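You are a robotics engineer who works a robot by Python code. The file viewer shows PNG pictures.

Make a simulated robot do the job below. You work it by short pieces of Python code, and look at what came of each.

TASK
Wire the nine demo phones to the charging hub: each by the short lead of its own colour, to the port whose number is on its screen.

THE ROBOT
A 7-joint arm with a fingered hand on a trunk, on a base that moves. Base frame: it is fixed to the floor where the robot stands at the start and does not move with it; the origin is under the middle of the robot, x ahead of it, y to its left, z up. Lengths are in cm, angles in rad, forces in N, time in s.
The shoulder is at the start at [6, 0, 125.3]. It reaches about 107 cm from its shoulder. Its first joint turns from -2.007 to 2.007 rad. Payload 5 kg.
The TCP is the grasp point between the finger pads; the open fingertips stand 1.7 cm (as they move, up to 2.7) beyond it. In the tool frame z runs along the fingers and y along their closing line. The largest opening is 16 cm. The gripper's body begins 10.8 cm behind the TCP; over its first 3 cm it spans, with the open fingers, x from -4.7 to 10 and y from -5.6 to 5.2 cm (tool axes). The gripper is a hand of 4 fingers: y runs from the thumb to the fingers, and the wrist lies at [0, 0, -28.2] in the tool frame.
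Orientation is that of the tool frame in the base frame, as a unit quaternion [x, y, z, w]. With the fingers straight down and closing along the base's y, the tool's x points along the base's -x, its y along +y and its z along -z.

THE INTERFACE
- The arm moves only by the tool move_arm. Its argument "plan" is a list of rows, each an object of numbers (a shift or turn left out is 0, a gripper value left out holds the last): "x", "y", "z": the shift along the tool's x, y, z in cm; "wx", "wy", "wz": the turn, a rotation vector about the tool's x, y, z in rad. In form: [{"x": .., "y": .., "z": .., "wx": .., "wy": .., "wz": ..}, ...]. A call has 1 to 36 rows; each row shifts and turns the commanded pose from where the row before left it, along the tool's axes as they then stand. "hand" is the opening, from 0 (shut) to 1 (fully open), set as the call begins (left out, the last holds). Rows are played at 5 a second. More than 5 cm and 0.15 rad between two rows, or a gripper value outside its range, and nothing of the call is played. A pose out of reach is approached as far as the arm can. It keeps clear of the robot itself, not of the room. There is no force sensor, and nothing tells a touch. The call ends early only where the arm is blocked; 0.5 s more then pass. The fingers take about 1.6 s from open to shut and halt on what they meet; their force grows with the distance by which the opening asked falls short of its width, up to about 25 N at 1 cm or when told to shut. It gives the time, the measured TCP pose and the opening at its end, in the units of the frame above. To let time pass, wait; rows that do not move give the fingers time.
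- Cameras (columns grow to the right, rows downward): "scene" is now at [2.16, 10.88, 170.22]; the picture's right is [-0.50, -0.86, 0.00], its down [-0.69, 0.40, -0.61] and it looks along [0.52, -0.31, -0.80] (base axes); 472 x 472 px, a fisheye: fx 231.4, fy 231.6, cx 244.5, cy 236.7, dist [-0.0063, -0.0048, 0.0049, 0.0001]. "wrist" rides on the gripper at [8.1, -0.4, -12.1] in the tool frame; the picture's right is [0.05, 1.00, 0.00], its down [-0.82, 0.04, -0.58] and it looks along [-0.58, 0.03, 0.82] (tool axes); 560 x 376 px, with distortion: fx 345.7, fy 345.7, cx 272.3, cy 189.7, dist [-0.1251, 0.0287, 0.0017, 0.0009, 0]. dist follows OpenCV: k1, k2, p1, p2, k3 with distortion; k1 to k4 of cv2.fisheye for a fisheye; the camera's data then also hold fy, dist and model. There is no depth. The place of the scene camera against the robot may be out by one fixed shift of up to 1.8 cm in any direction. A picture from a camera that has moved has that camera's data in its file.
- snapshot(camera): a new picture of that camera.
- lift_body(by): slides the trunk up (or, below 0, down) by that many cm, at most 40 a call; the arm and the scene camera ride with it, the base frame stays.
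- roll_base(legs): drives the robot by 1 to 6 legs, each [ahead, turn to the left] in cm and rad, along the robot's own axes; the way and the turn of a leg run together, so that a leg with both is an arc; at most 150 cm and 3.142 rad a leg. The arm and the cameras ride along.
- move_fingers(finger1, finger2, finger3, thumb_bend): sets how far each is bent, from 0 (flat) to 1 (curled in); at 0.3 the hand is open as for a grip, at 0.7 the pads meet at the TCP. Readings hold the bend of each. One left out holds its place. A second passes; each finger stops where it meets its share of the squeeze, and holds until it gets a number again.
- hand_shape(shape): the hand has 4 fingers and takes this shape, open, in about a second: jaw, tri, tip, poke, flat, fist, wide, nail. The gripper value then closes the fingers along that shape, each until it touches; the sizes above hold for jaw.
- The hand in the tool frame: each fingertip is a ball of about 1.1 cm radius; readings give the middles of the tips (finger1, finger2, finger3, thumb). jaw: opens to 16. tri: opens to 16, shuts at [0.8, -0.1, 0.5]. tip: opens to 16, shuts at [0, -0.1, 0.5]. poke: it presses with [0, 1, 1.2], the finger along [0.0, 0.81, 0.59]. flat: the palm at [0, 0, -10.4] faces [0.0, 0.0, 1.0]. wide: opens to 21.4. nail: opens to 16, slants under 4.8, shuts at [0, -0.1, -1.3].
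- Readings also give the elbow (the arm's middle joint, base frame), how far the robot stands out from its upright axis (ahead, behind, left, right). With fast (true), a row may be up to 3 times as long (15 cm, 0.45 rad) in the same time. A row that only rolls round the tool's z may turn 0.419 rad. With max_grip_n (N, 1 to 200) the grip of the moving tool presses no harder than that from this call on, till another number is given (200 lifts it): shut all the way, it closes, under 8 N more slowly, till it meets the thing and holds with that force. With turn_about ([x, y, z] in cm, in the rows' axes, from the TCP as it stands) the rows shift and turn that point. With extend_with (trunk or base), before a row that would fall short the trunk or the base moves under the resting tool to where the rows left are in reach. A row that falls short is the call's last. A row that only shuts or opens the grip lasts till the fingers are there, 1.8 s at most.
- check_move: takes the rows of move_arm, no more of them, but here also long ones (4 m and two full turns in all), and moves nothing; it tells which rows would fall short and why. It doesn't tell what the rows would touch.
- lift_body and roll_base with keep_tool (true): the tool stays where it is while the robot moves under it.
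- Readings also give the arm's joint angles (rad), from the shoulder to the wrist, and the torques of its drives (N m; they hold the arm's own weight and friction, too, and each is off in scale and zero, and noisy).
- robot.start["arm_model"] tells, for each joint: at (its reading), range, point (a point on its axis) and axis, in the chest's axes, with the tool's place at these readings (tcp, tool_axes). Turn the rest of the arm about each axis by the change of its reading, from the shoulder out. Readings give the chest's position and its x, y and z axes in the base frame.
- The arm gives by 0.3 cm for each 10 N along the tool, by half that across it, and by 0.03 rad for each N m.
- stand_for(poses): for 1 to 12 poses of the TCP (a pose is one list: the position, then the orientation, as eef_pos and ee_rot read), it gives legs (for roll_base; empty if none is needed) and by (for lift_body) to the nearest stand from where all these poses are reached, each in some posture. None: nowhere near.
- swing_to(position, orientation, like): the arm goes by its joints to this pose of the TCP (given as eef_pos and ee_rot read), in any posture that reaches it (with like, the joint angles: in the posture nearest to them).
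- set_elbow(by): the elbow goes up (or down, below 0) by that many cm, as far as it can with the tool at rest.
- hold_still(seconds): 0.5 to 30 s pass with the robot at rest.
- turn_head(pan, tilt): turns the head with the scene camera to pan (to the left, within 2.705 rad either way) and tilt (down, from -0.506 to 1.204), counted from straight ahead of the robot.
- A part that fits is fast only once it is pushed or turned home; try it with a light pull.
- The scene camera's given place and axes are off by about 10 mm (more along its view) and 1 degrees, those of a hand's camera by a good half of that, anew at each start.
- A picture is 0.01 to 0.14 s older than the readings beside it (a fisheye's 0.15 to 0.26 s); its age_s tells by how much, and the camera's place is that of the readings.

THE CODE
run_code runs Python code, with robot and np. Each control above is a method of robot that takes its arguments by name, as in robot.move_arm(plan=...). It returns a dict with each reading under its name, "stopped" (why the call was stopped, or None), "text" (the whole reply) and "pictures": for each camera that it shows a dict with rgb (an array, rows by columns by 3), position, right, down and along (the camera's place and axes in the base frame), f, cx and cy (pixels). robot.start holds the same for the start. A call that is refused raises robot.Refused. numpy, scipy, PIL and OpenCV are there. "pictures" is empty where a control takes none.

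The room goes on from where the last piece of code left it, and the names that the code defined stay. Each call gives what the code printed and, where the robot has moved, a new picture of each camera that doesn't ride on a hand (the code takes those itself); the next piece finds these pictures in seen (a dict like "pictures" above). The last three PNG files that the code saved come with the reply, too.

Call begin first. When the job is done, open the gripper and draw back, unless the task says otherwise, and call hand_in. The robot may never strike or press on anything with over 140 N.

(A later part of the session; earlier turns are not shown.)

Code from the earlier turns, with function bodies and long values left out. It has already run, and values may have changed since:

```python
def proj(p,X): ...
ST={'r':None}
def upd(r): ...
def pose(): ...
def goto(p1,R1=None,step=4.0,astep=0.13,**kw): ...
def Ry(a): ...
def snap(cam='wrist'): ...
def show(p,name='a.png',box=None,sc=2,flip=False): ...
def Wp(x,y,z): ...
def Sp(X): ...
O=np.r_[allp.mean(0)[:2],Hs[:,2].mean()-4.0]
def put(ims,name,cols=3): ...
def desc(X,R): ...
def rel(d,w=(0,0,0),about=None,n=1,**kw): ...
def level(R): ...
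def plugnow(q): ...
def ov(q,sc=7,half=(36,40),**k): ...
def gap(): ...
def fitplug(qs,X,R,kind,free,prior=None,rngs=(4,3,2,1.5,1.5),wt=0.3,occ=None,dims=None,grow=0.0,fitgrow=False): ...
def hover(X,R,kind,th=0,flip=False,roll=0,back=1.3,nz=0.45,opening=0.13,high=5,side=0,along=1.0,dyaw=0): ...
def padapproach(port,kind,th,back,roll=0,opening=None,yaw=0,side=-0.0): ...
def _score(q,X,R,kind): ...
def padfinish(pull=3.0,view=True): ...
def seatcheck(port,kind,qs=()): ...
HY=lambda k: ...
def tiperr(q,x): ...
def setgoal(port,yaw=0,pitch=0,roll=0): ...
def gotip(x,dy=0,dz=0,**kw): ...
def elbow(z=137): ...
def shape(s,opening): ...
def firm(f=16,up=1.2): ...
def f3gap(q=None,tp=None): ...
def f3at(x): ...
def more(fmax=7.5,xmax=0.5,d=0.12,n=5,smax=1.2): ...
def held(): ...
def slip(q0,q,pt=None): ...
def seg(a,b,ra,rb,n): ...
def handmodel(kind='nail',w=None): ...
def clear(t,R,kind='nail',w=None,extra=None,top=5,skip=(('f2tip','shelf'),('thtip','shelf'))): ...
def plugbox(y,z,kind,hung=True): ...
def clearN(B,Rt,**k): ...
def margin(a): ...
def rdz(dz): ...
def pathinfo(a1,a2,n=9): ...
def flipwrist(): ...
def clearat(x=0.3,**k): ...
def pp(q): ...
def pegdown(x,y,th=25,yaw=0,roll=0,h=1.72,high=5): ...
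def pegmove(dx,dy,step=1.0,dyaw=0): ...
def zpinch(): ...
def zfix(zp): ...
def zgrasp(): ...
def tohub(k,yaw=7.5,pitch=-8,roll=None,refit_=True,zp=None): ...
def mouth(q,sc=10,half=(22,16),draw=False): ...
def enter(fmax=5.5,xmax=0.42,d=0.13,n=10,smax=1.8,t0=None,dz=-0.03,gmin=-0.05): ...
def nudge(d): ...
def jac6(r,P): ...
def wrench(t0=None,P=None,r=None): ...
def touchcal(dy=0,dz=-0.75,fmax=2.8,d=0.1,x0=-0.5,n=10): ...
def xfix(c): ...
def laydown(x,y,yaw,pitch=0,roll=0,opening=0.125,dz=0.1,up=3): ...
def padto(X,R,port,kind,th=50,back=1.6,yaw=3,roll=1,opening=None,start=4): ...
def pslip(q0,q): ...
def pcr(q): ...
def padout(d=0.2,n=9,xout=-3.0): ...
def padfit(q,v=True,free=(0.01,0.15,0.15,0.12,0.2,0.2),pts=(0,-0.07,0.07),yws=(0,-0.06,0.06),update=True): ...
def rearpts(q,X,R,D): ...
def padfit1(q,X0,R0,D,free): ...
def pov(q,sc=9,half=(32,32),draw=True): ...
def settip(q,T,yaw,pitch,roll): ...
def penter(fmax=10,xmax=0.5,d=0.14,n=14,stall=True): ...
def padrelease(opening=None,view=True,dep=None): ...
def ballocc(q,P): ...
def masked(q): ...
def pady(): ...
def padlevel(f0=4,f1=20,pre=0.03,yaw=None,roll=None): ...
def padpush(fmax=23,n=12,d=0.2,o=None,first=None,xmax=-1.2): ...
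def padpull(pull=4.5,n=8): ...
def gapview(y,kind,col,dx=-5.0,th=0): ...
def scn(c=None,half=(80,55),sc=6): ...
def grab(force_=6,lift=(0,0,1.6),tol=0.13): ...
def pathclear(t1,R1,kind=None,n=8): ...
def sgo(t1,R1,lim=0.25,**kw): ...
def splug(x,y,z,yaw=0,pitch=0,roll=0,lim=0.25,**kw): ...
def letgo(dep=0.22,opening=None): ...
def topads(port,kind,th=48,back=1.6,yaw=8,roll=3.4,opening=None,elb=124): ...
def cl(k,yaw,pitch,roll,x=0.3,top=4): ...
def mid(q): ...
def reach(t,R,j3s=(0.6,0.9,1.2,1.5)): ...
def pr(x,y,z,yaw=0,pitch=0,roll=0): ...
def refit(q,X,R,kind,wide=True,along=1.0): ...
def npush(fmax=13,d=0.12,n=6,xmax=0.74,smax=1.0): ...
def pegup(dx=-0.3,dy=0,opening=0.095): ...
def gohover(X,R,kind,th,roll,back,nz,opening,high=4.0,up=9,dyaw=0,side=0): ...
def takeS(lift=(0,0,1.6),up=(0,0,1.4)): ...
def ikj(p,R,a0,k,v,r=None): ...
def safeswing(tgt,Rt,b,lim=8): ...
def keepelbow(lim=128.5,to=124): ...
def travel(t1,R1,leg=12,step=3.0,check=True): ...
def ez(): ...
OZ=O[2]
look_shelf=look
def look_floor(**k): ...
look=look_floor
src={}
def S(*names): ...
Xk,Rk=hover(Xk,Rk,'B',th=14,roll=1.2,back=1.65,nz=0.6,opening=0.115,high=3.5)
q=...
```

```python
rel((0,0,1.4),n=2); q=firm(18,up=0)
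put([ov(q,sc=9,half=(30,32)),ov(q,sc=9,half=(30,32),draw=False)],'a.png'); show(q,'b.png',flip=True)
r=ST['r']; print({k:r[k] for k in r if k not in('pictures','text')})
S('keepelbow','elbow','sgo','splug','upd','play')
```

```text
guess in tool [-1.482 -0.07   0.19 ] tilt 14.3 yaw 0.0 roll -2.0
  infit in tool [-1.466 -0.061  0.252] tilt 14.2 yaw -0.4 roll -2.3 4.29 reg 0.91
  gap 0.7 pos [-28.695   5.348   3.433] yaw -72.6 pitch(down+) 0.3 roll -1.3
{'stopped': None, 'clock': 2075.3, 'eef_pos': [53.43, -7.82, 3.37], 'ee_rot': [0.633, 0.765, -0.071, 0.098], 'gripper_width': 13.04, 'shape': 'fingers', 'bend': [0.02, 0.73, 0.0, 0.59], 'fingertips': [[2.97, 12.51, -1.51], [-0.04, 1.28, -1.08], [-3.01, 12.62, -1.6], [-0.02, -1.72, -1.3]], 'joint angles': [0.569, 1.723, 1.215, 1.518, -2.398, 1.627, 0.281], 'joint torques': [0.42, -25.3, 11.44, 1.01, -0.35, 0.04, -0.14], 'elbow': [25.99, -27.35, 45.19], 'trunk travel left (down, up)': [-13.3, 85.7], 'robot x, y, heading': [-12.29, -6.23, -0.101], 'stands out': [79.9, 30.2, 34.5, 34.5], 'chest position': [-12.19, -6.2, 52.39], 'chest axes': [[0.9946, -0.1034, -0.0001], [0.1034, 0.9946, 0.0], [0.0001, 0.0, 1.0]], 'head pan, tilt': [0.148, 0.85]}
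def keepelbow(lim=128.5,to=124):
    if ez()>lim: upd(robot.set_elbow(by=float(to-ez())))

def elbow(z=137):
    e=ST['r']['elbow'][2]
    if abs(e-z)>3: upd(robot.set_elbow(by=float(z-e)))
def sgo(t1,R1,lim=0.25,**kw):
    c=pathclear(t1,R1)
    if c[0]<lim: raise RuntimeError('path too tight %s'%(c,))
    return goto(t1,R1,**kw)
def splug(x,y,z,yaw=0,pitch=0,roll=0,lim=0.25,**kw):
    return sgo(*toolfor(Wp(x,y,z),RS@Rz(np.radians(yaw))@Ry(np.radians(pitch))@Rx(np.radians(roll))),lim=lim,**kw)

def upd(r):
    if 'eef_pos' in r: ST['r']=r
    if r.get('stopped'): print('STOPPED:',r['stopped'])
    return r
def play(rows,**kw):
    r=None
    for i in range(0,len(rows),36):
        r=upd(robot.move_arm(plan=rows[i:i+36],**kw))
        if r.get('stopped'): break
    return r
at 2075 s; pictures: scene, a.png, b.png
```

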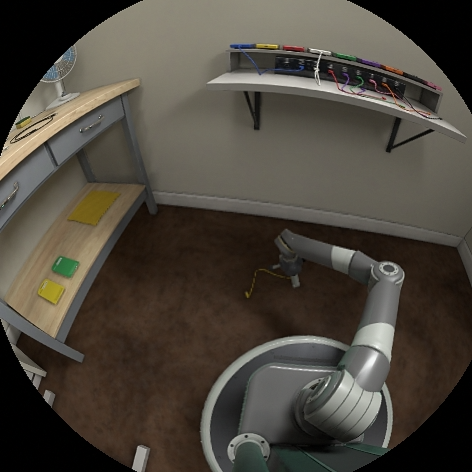

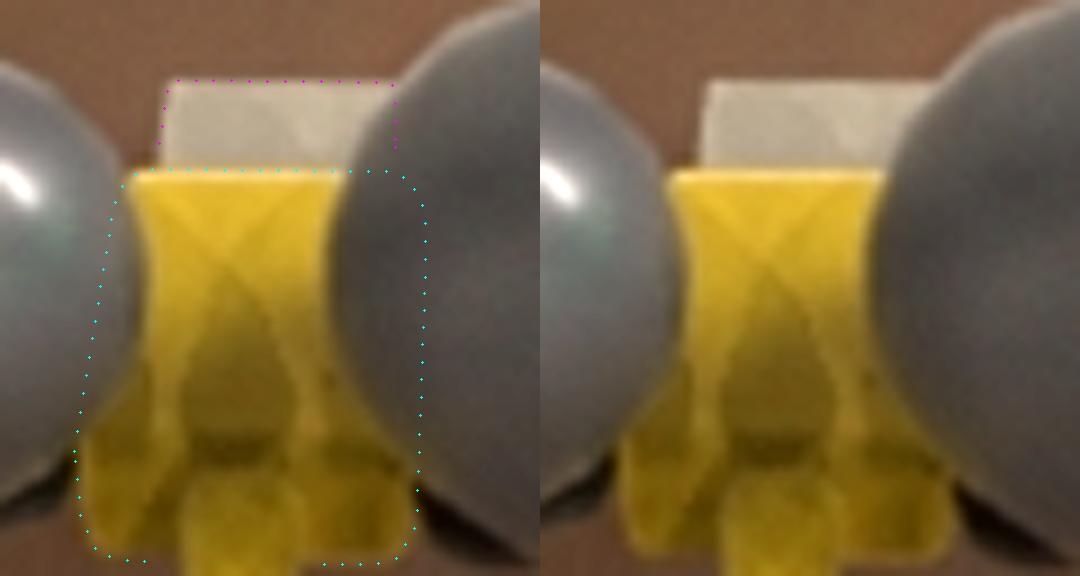

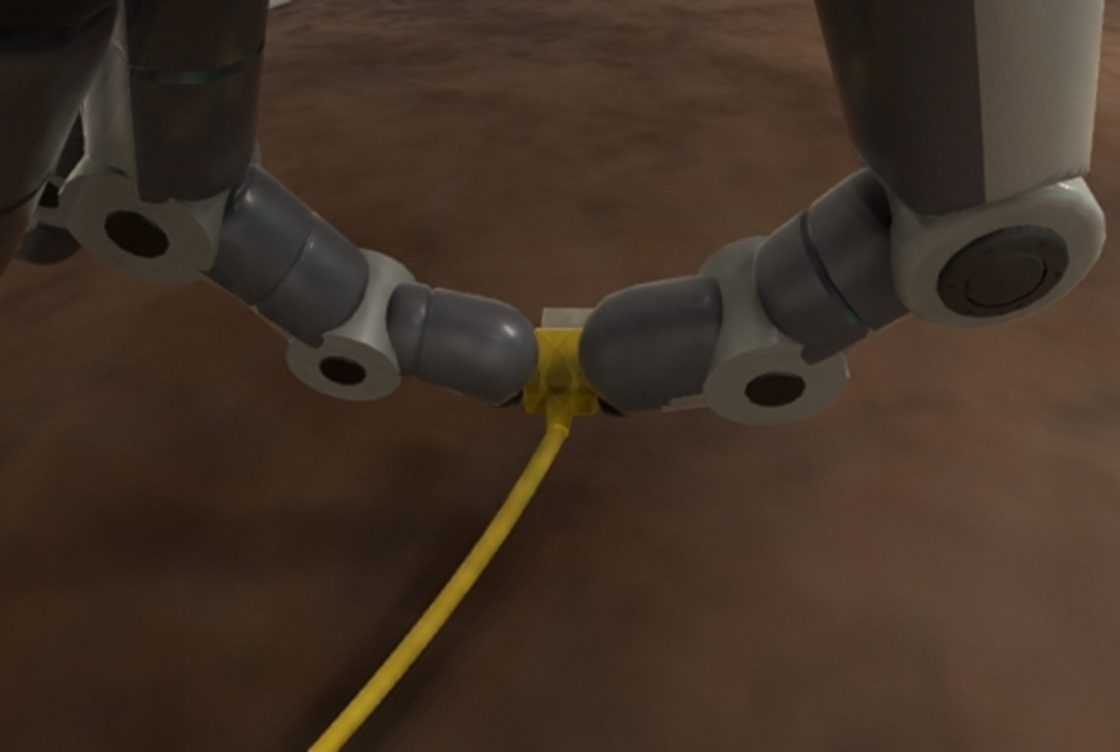

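```python
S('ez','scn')
goto(*pr(-32,8,12,-68,-12),step=2.5)
travel(*pr(-37,10,24,-50,-22),check=False,step=2.5)
print(ST['r']['joint angles'],ST['r']['elbow'],gap())
upd(robot.lift_body(by=24))
print(ST['r']['joint angles'],ST['r']['elbow'],gap(),Sp(pose()[0]))
q=look(); show(q,'b.png',flip=True)
```

```text
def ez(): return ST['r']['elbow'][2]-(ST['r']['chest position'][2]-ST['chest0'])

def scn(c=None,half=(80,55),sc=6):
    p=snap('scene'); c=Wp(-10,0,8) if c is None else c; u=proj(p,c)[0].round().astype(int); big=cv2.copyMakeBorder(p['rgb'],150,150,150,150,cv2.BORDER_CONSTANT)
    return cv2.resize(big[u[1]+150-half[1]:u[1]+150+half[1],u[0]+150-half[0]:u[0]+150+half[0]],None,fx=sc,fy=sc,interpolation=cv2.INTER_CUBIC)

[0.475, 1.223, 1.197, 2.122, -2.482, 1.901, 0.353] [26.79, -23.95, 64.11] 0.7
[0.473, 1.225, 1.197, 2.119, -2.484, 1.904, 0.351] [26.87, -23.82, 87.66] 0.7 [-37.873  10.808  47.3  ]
at 2083 s; pictures: scene, b.png
```

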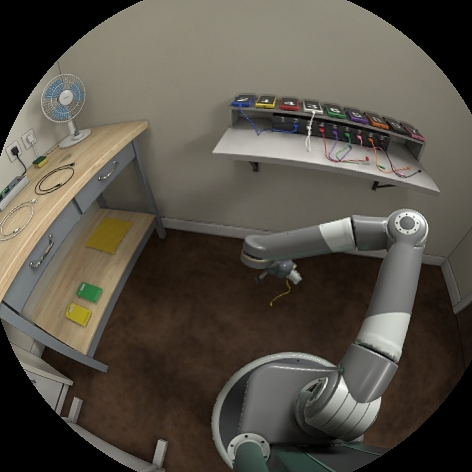

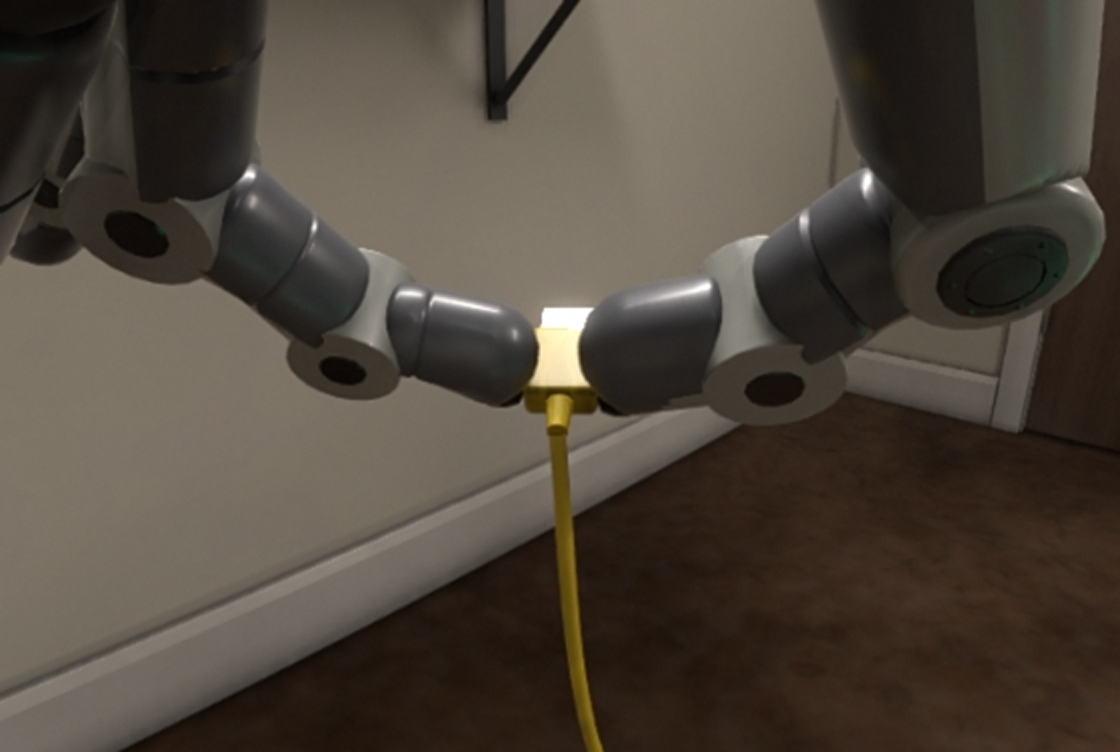

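```python
travel(*pr(-35,12,58,-10,-22),check=False,step=2.5)
print(ST['r']['joint angles'],ST['r']['elbow'],gap(),ST['r']['stands out'],Sp(pose()[0]))
upd(robot.lift_body(by=25))
print(ST['r']['joint angles'],ST['r']['elbow'],gap(),Sp(pose()[0]))
upd(robot.lift_body(by=24))
print(ST['r']['joint angles'],ST['r']['elbow'],gap(),Sp(pose()[0]),ST['r']['chest position'])
O[2]=OZ; look=look_shelf
q=snap(); show(q,'b.png',flip=True)
```

```text
[0.843, 1.098, 1.482, 2.337, -2.379, 1.48, -0.164] [17.41, -32.86, 93.87] 0.7 [63.4, 30.2, 34.5, 34.5] [-36.357  12.343  57.61 ]
[0.841, 1.103, 1.48, 2.337, -2.388, 1.484, -0.159] [17.15, -32.26, 118.88] 0.7 [-36.376  12.25   82.37 ]
[0.843, 1.103, 1.482, 2.339, -2.386, 1.485, -0.161] [17.39, -32.44, 142.46] 0.7 [-36.336  12.335 106.5  ] [-12.15, -6.14, 125.36]
at 2093 s; pictures: scene, b.png
```

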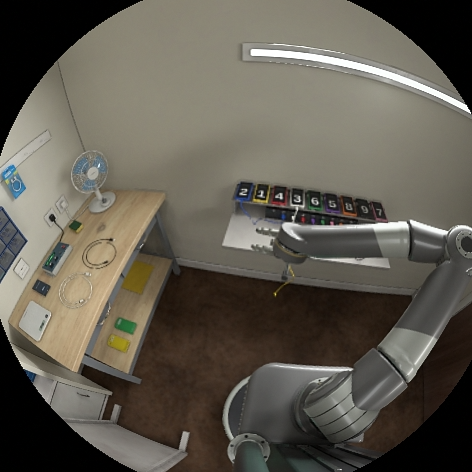

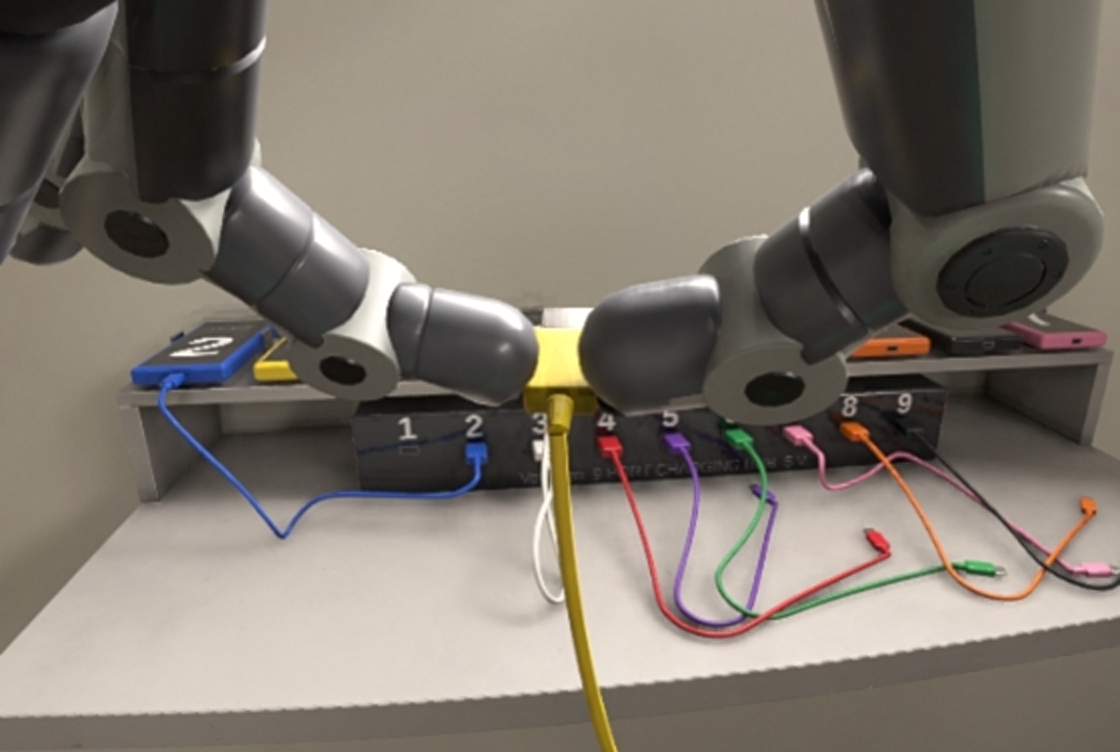

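```python
travel(*pr(-33,24,46,0,-22),check=False,step=3)
print(ST['r']['joint angles'],ST['r']['elbow'],gap(),ST['r']['stands out'],Sp(pose()[0]))
hs=robot.hold_still(seconds=1.5); upd(hs)
p1=snap('scene'); P1=pose()
put([scn(Wp(-33,24,25),(60,60),7)],'a.png')
q=snap(); show(q,'b.png',flip=True)
```

```text
goto err [0.39 0.04 0.27] 0.005
[0.707, 0.855, 1.843, 1.911, -1.906, 1.62, -0.675] [16.46, -24.6, 151.52] 0.7 [63.4, 30.2, 36.5, 34.5] [-34.469  24.147  45.271]
at 2099 s; pictures: scene, a.png, b.png
```

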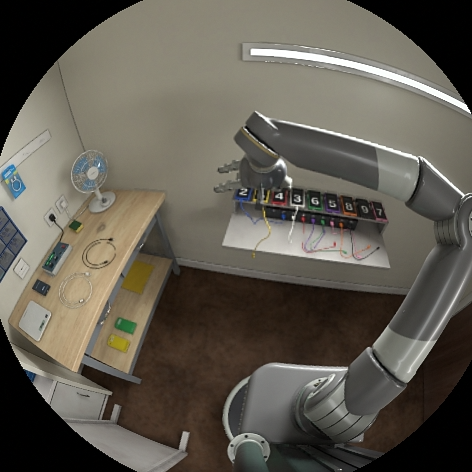

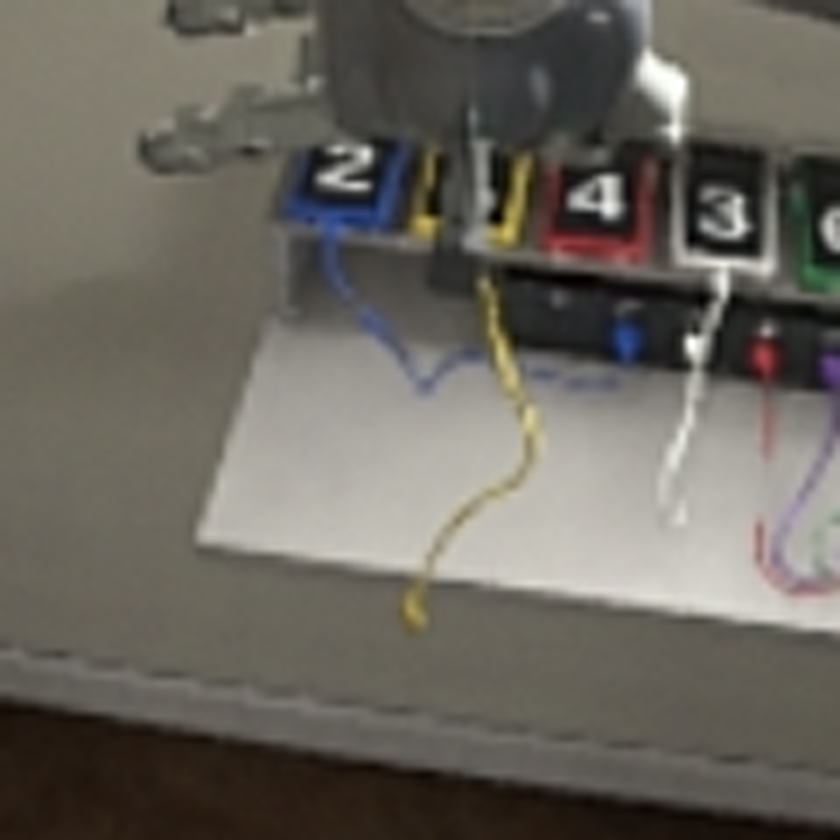

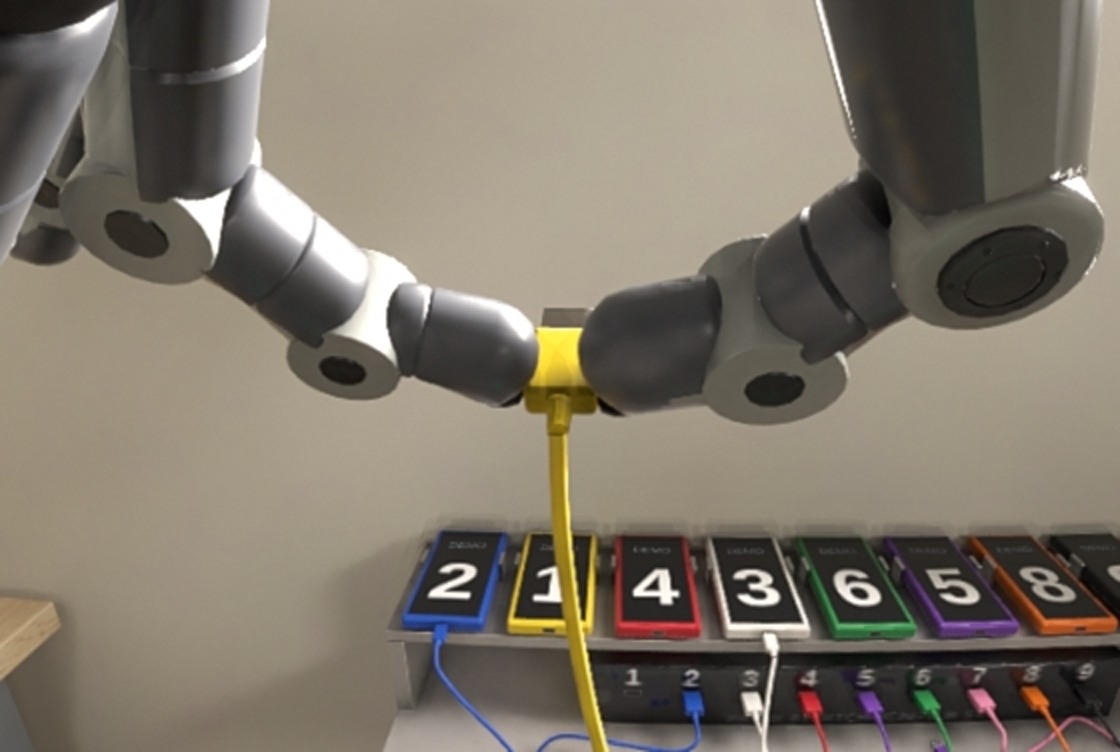

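```python
upd(robot.roll_base(legs=[[22,0]]))
print(ST['r']['robot x, y, heading'],ST['r']['joint angles'],gap(),Sp(pose()[0]))
upd(robot.hold_still(seconds=2))
p2=snap('scene'); P2=pose()
put([scn(Wp(-12,24,25),(60,60),7)],'a.png')
q=look(); print(q['nlm']); show(q,'b.png',flip=True)
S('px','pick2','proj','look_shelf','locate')
```

```text
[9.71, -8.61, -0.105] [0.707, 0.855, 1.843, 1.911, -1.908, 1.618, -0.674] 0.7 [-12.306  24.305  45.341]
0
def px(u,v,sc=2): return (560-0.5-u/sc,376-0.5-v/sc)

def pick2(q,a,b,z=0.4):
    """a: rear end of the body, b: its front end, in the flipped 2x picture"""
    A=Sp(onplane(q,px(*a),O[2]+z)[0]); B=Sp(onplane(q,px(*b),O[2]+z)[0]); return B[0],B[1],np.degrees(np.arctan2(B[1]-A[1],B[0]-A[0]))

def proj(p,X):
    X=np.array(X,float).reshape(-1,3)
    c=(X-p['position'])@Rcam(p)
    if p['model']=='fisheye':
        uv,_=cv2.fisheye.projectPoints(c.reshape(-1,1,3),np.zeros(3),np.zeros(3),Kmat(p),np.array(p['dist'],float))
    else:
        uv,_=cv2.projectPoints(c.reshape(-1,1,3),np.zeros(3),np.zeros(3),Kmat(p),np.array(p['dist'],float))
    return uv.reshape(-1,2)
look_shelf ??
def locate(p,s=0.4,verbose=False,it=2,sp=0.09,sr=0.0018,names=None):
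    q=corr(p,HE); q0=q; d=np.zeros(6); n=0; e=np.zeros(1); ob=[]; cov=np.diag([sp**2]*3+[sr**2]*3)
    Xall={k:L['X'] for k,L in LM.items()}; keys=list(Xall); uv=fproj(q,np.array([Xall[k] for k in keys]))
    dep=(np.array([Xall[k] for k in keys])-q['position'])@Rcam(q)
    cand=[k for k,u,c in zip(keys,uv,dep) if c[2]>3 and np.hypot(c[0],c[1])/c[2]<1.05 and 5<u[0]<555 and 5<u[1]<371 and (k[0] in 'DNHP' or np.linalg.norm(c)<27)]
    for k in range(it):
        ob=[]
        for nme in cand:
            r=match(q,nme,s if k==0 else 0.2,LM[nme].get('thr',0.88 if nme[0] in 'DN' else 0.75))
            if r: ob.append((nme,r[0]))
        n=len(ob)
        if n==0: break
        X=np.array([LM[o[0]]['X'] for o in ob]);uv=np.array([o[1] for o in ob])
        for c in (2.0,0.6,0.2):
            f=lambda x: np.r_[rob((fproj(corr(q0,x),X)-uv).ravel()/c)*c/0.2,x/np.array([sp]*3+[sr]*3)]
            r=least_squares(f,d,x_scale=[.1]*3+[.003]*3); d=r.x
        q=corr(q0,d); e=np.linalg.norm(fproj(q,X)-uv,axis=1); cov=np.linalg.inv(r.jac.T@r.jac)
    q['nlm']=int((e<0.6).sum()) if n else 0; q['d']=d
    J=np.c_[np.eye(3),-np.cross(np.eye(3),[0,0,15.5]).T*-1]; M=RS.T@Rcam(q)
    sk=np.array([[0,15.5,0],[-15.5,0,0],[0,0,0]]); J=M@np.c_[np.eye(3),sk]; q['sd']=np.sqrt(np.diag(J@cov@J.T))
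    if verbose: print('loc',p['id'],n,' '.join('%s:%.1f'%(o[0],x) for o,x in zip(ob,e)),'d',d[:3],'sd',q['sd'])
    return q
at 2104 s; pictures: scene, a.png, b.png
```

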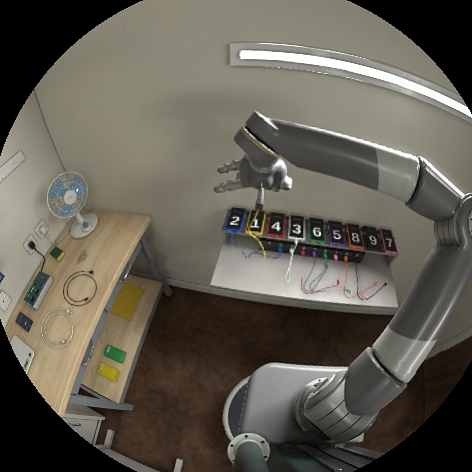

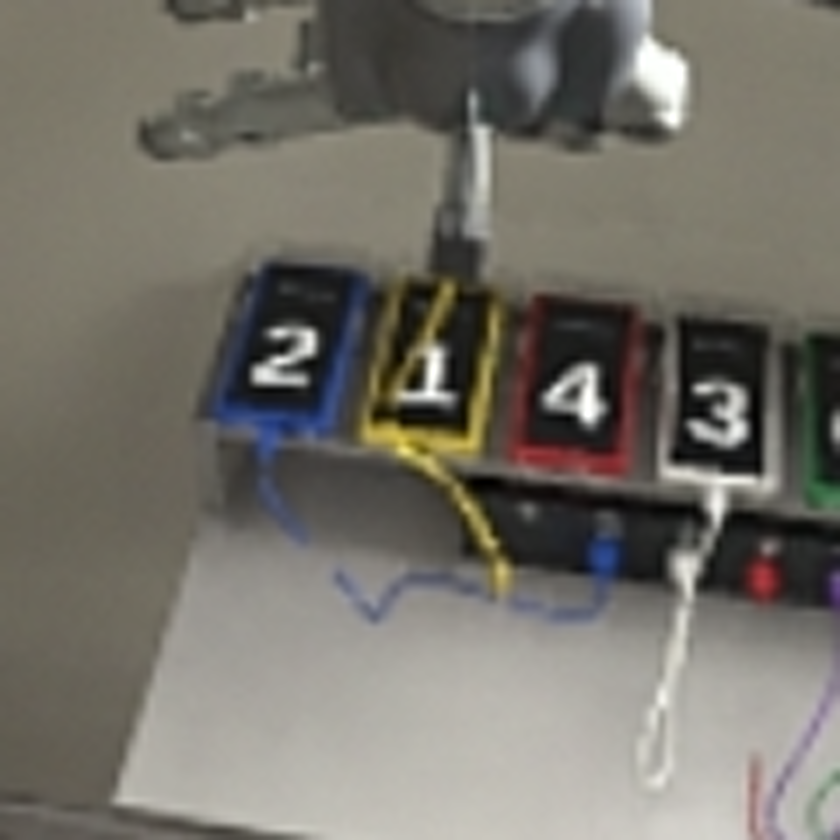

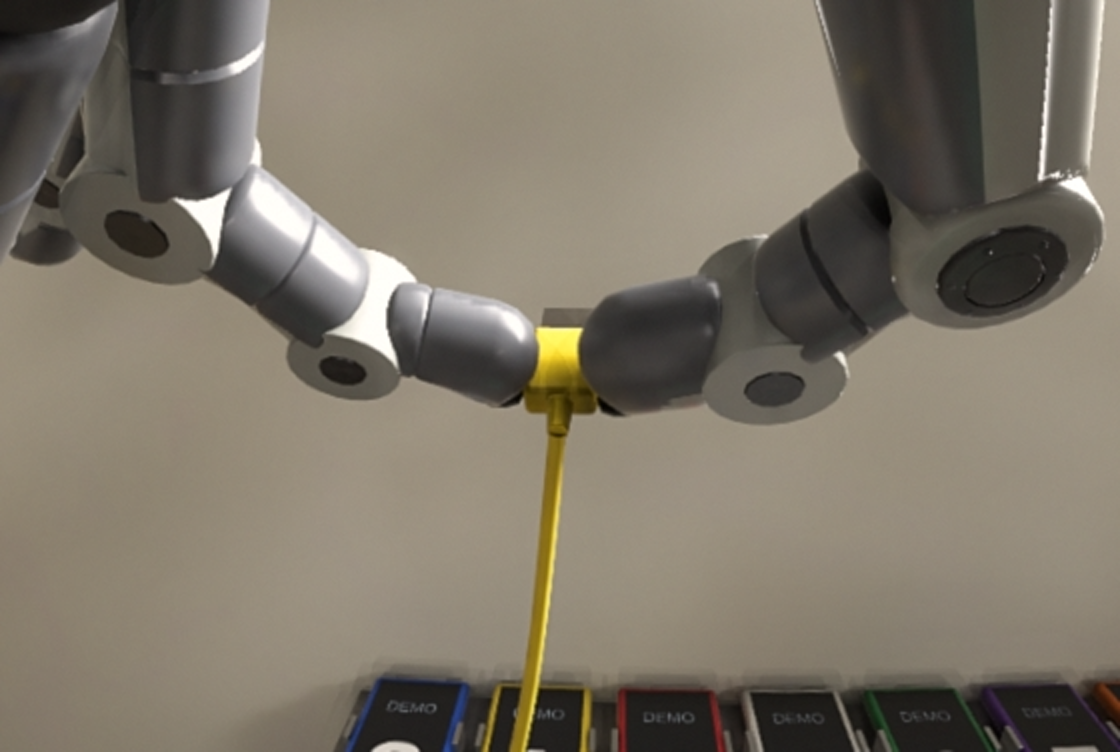

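```python
ims=[]
for k in range(3):
    upd(robot.hold_still(seconds=1.3)); ims.append(scn(Wp(-12,24,18),(35,45),6))
put(ims,'a.png')
p=snap('scene')
for P in [(-11,24,46),(-14,24,30),(-18,24,9),(-18,20,9),(-14,24,9),(-18,28,9)]: print(P,proj(p,Wp(*P))[0].round(1))
print(proj(p,Wp(-12,24,18)), Sp(p['position']))
print(proj(p,Wp(0,37.6,10.8)),proj(p,Wp(-1,15.6,4)))
```

```text
(-11, 24, 46) [256.9 180.3]
(-14, 24, 30) [254.1 224.4]
(-18, 24, 9) [251.  268.6]
(-18, 20, 9) [261. 270.]
(-14, 24, 9) [252.4 260.6]
(-18, 28, 9) [241.1 267.3]
[[253.811 242.709]] [-68.552  18.217  85.961]
[[226.862 228.846]] [[274.324 246.394]]
at 2109 s; pictures: scene, a.png
```

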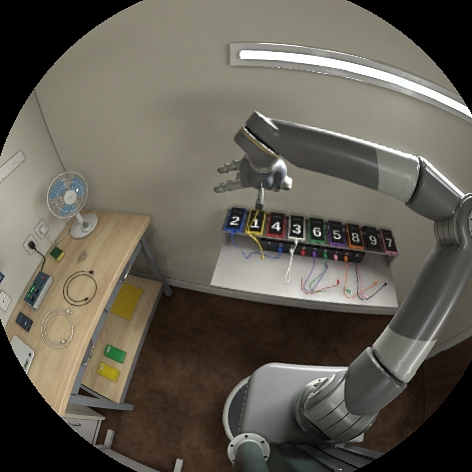

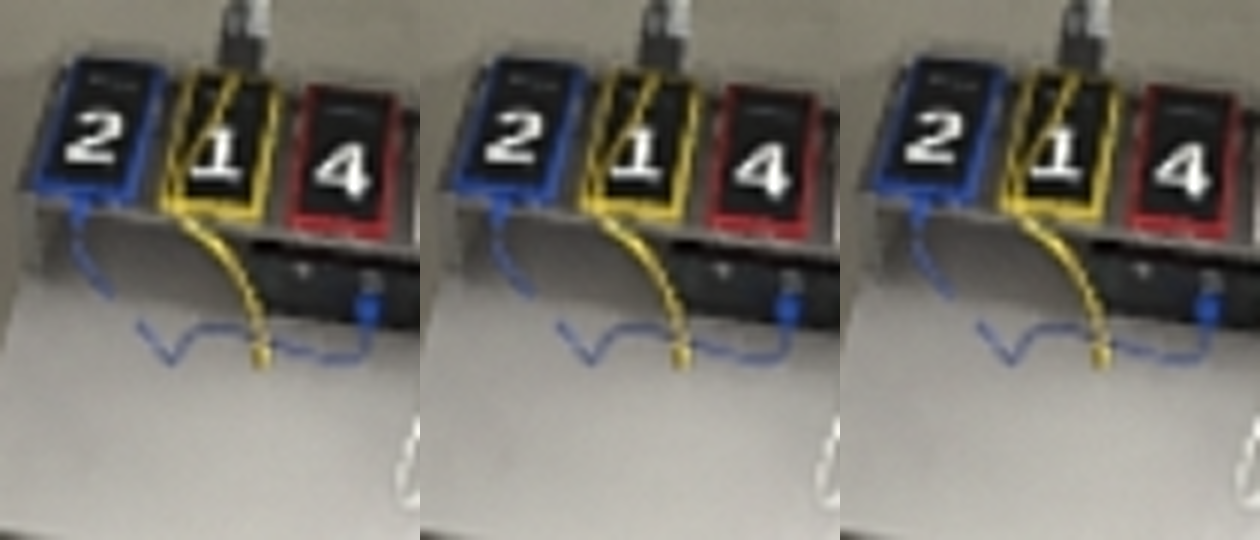

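```python
travel(*pr(-12,36.5,44,0,-22),step=2)
upd(robot.hold_still(seconds=1.5)); ims=[scn(Wp(-12,30,14),(45,45),4)]
upd(robot.lift_body(by=-7)); upd(robot.hold_still(seconds=1)); ims.append(scn(Wp(-12,30,14),(45,45),4)); print(desc(*plugnow(look())))
put(ims,'a.png'); print(ST['r']['joint angles'],gap())
```

```text
pos [-12.051  36.755  37.091] yaw -0.1 pitch(down+) -22.0 roll 0.2
[0.304, 0.826, 1.616, 1.744, -1.958, 1.66, -0.55] 0.7
at 2116 s; pictures: scene, a.png
```

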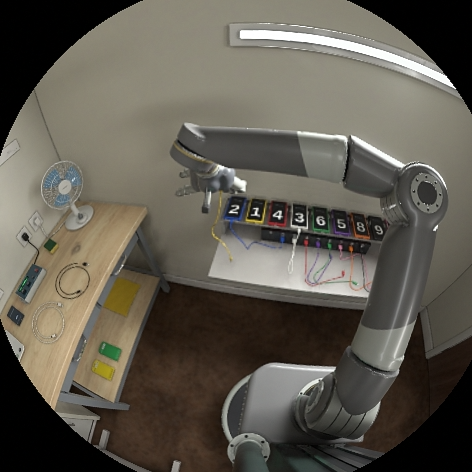

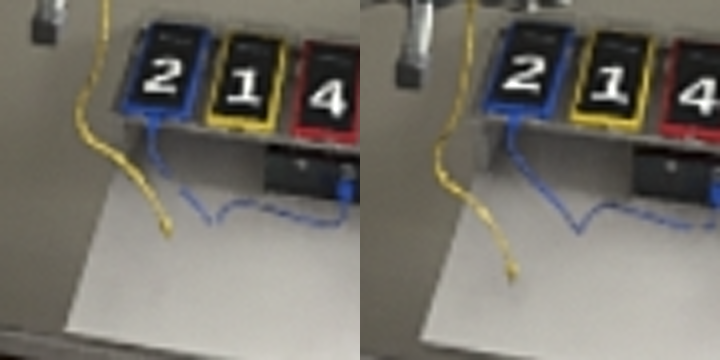

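```python
ims=[]
for y,z in [(36.5,35),(35.5,33.5),(33.5,32.3),(31,31.2)]:
    goto(*pr(-12.5,y,z,0,-22),step=1.2); upd(robot.hold_still(seconds=0.6)); ims.append(scn(Wp(-12,32,8),(32,40),5))
put(ims,'a.png'); print(ST['r']['joint angles'],gap())
```

```text
[0.48, 0.892, 1.651, 1.963, -2.018, 1.573, -0.433] 0.7
at 2123 s; pictures: scene, a.png
```

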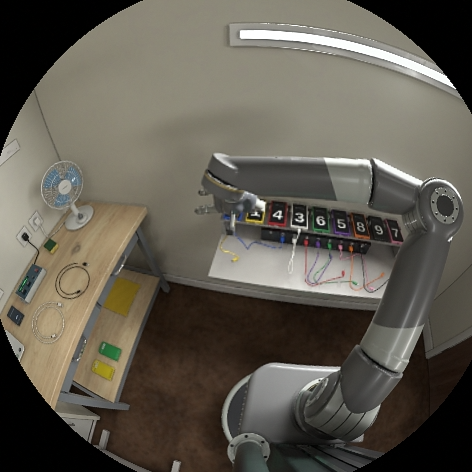

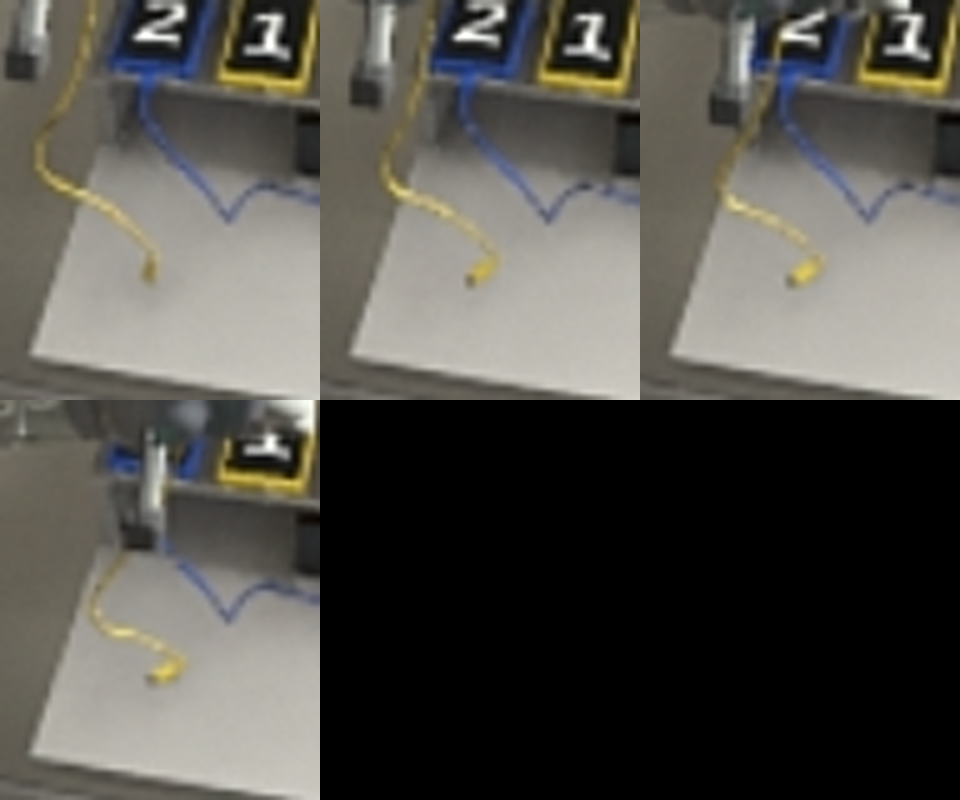

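```python
ims=[]
for x,y,z in [(-14,26,30),(-15,21,27.5),(-15,17,24.5)]:
    goto(*pr(x,y,z,0,-22),step=1.5); upd(robot.hold_still(seconds=0.5)); ims.append(scn(Wp(-12,28,8),(40,40),4))
put(ims,'a.png'); print(ST['r']['joint angles'],gap())
```

```text
[0.908, 1.009, 1.747, 2.314, -2.114, 1.456, -0.394] 0.7
at 2129 s; pictures: scene, a.png
```

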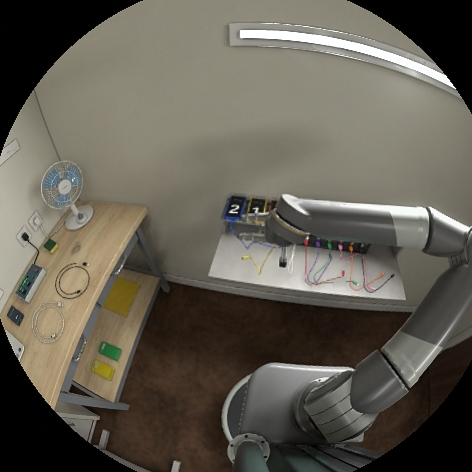

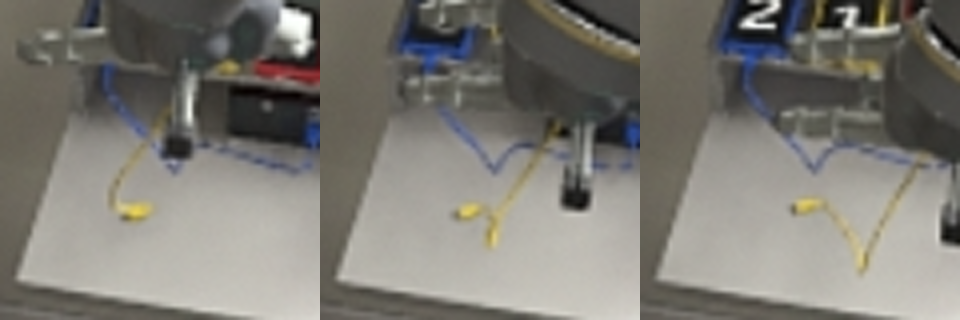

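```python
ims=[]
dz=ST['chest0']-ST['r']['chest position'][2]; print(dz)
upd(robot.lift_body(by=float(dz),keep_tool=True)); print(desc(*plugnow(look())),ST['r']['joint angles'],ST['r']['elbow'])
keepelbow()
for x,y,z,pt in [(-12,17,20,-20),(-9.5,19,15.5,-18)]:
    splug(x,y,z,0,pt,step=1.5); upd(robot.hold_still(seconds=0.5)); ims.append(scn(Wp(-12,26,6),(50,45),5))
put(ims,'a.png'); print(ST['r']['joint angles'],gap())
q=look(); show(q,'b.png',flip=True)
```

```text
-19.17
pos [-15.035  16.97   24.546] yaw -0.1 pitch(down+) -22.0 roll 0.2 [1.007, 0.852, 2.089, 2.009, -1.803, 1.662, -0.801] [31.2, -32.18, 126.15]
[0.819, 0.915, 1.808, 1.953, -1.861, 1.541, -0.73] 0.7
at 2138 s; pictures: scene, a.png, b.png
```

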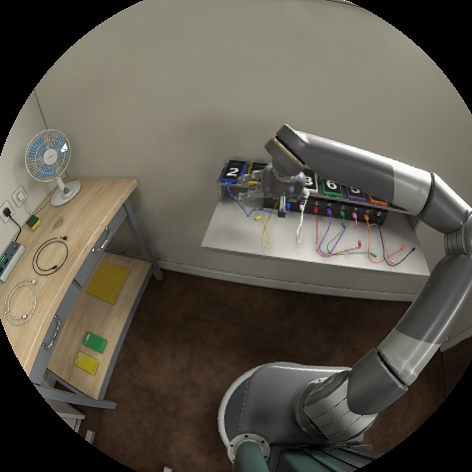

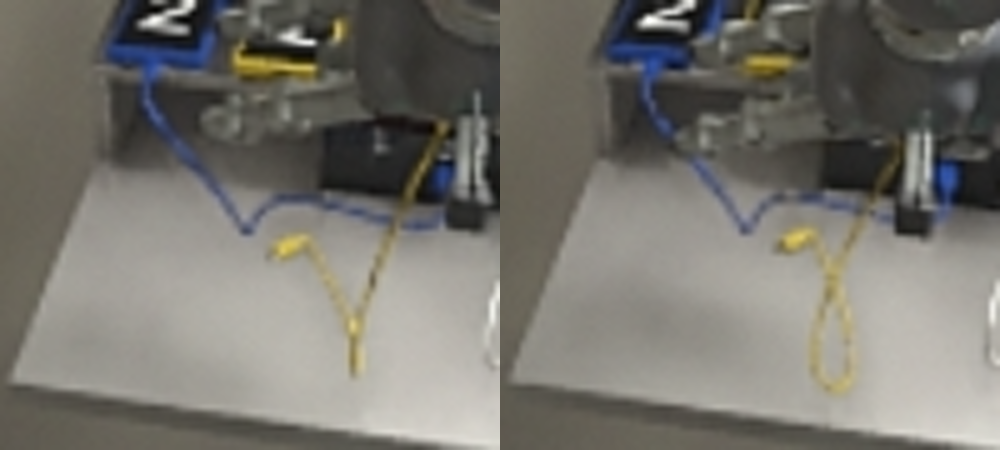

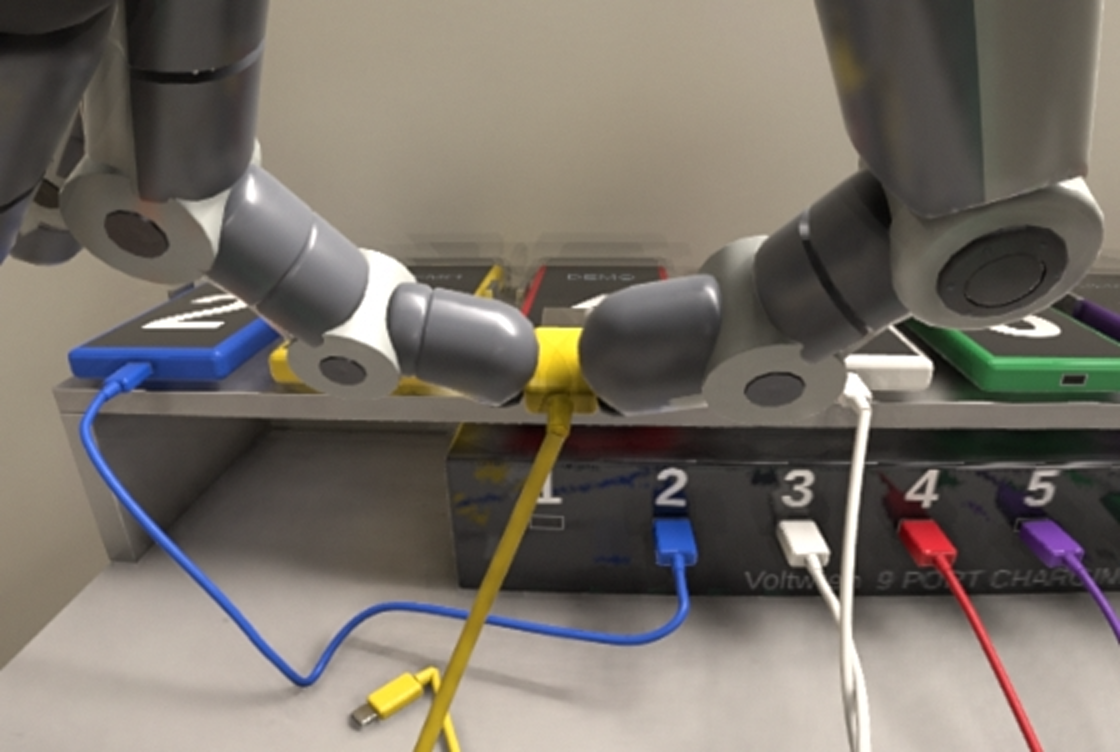

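```python
ims=[]
for x,y,z,pt in [(-11,14,16,-18),(-11,14,12.5,-16)]:
    splug(x,y,z,0,pt,step=1.5); upd(robot.hold_still(seconds=0.5)); ims.append(scn(Wp(-12,22,6),(50,45),5))
put(ims,'a.png'); print(ST['r']['joint angles'],gap())
q=look(); show(q,'b.png',flip=True)
```

```text
[0.955, 0.977, 1.836, 2.058, -1.864, 1.522, -0.757] 0.7
at 2142 s; pictures: scene, a.png, b.png
```

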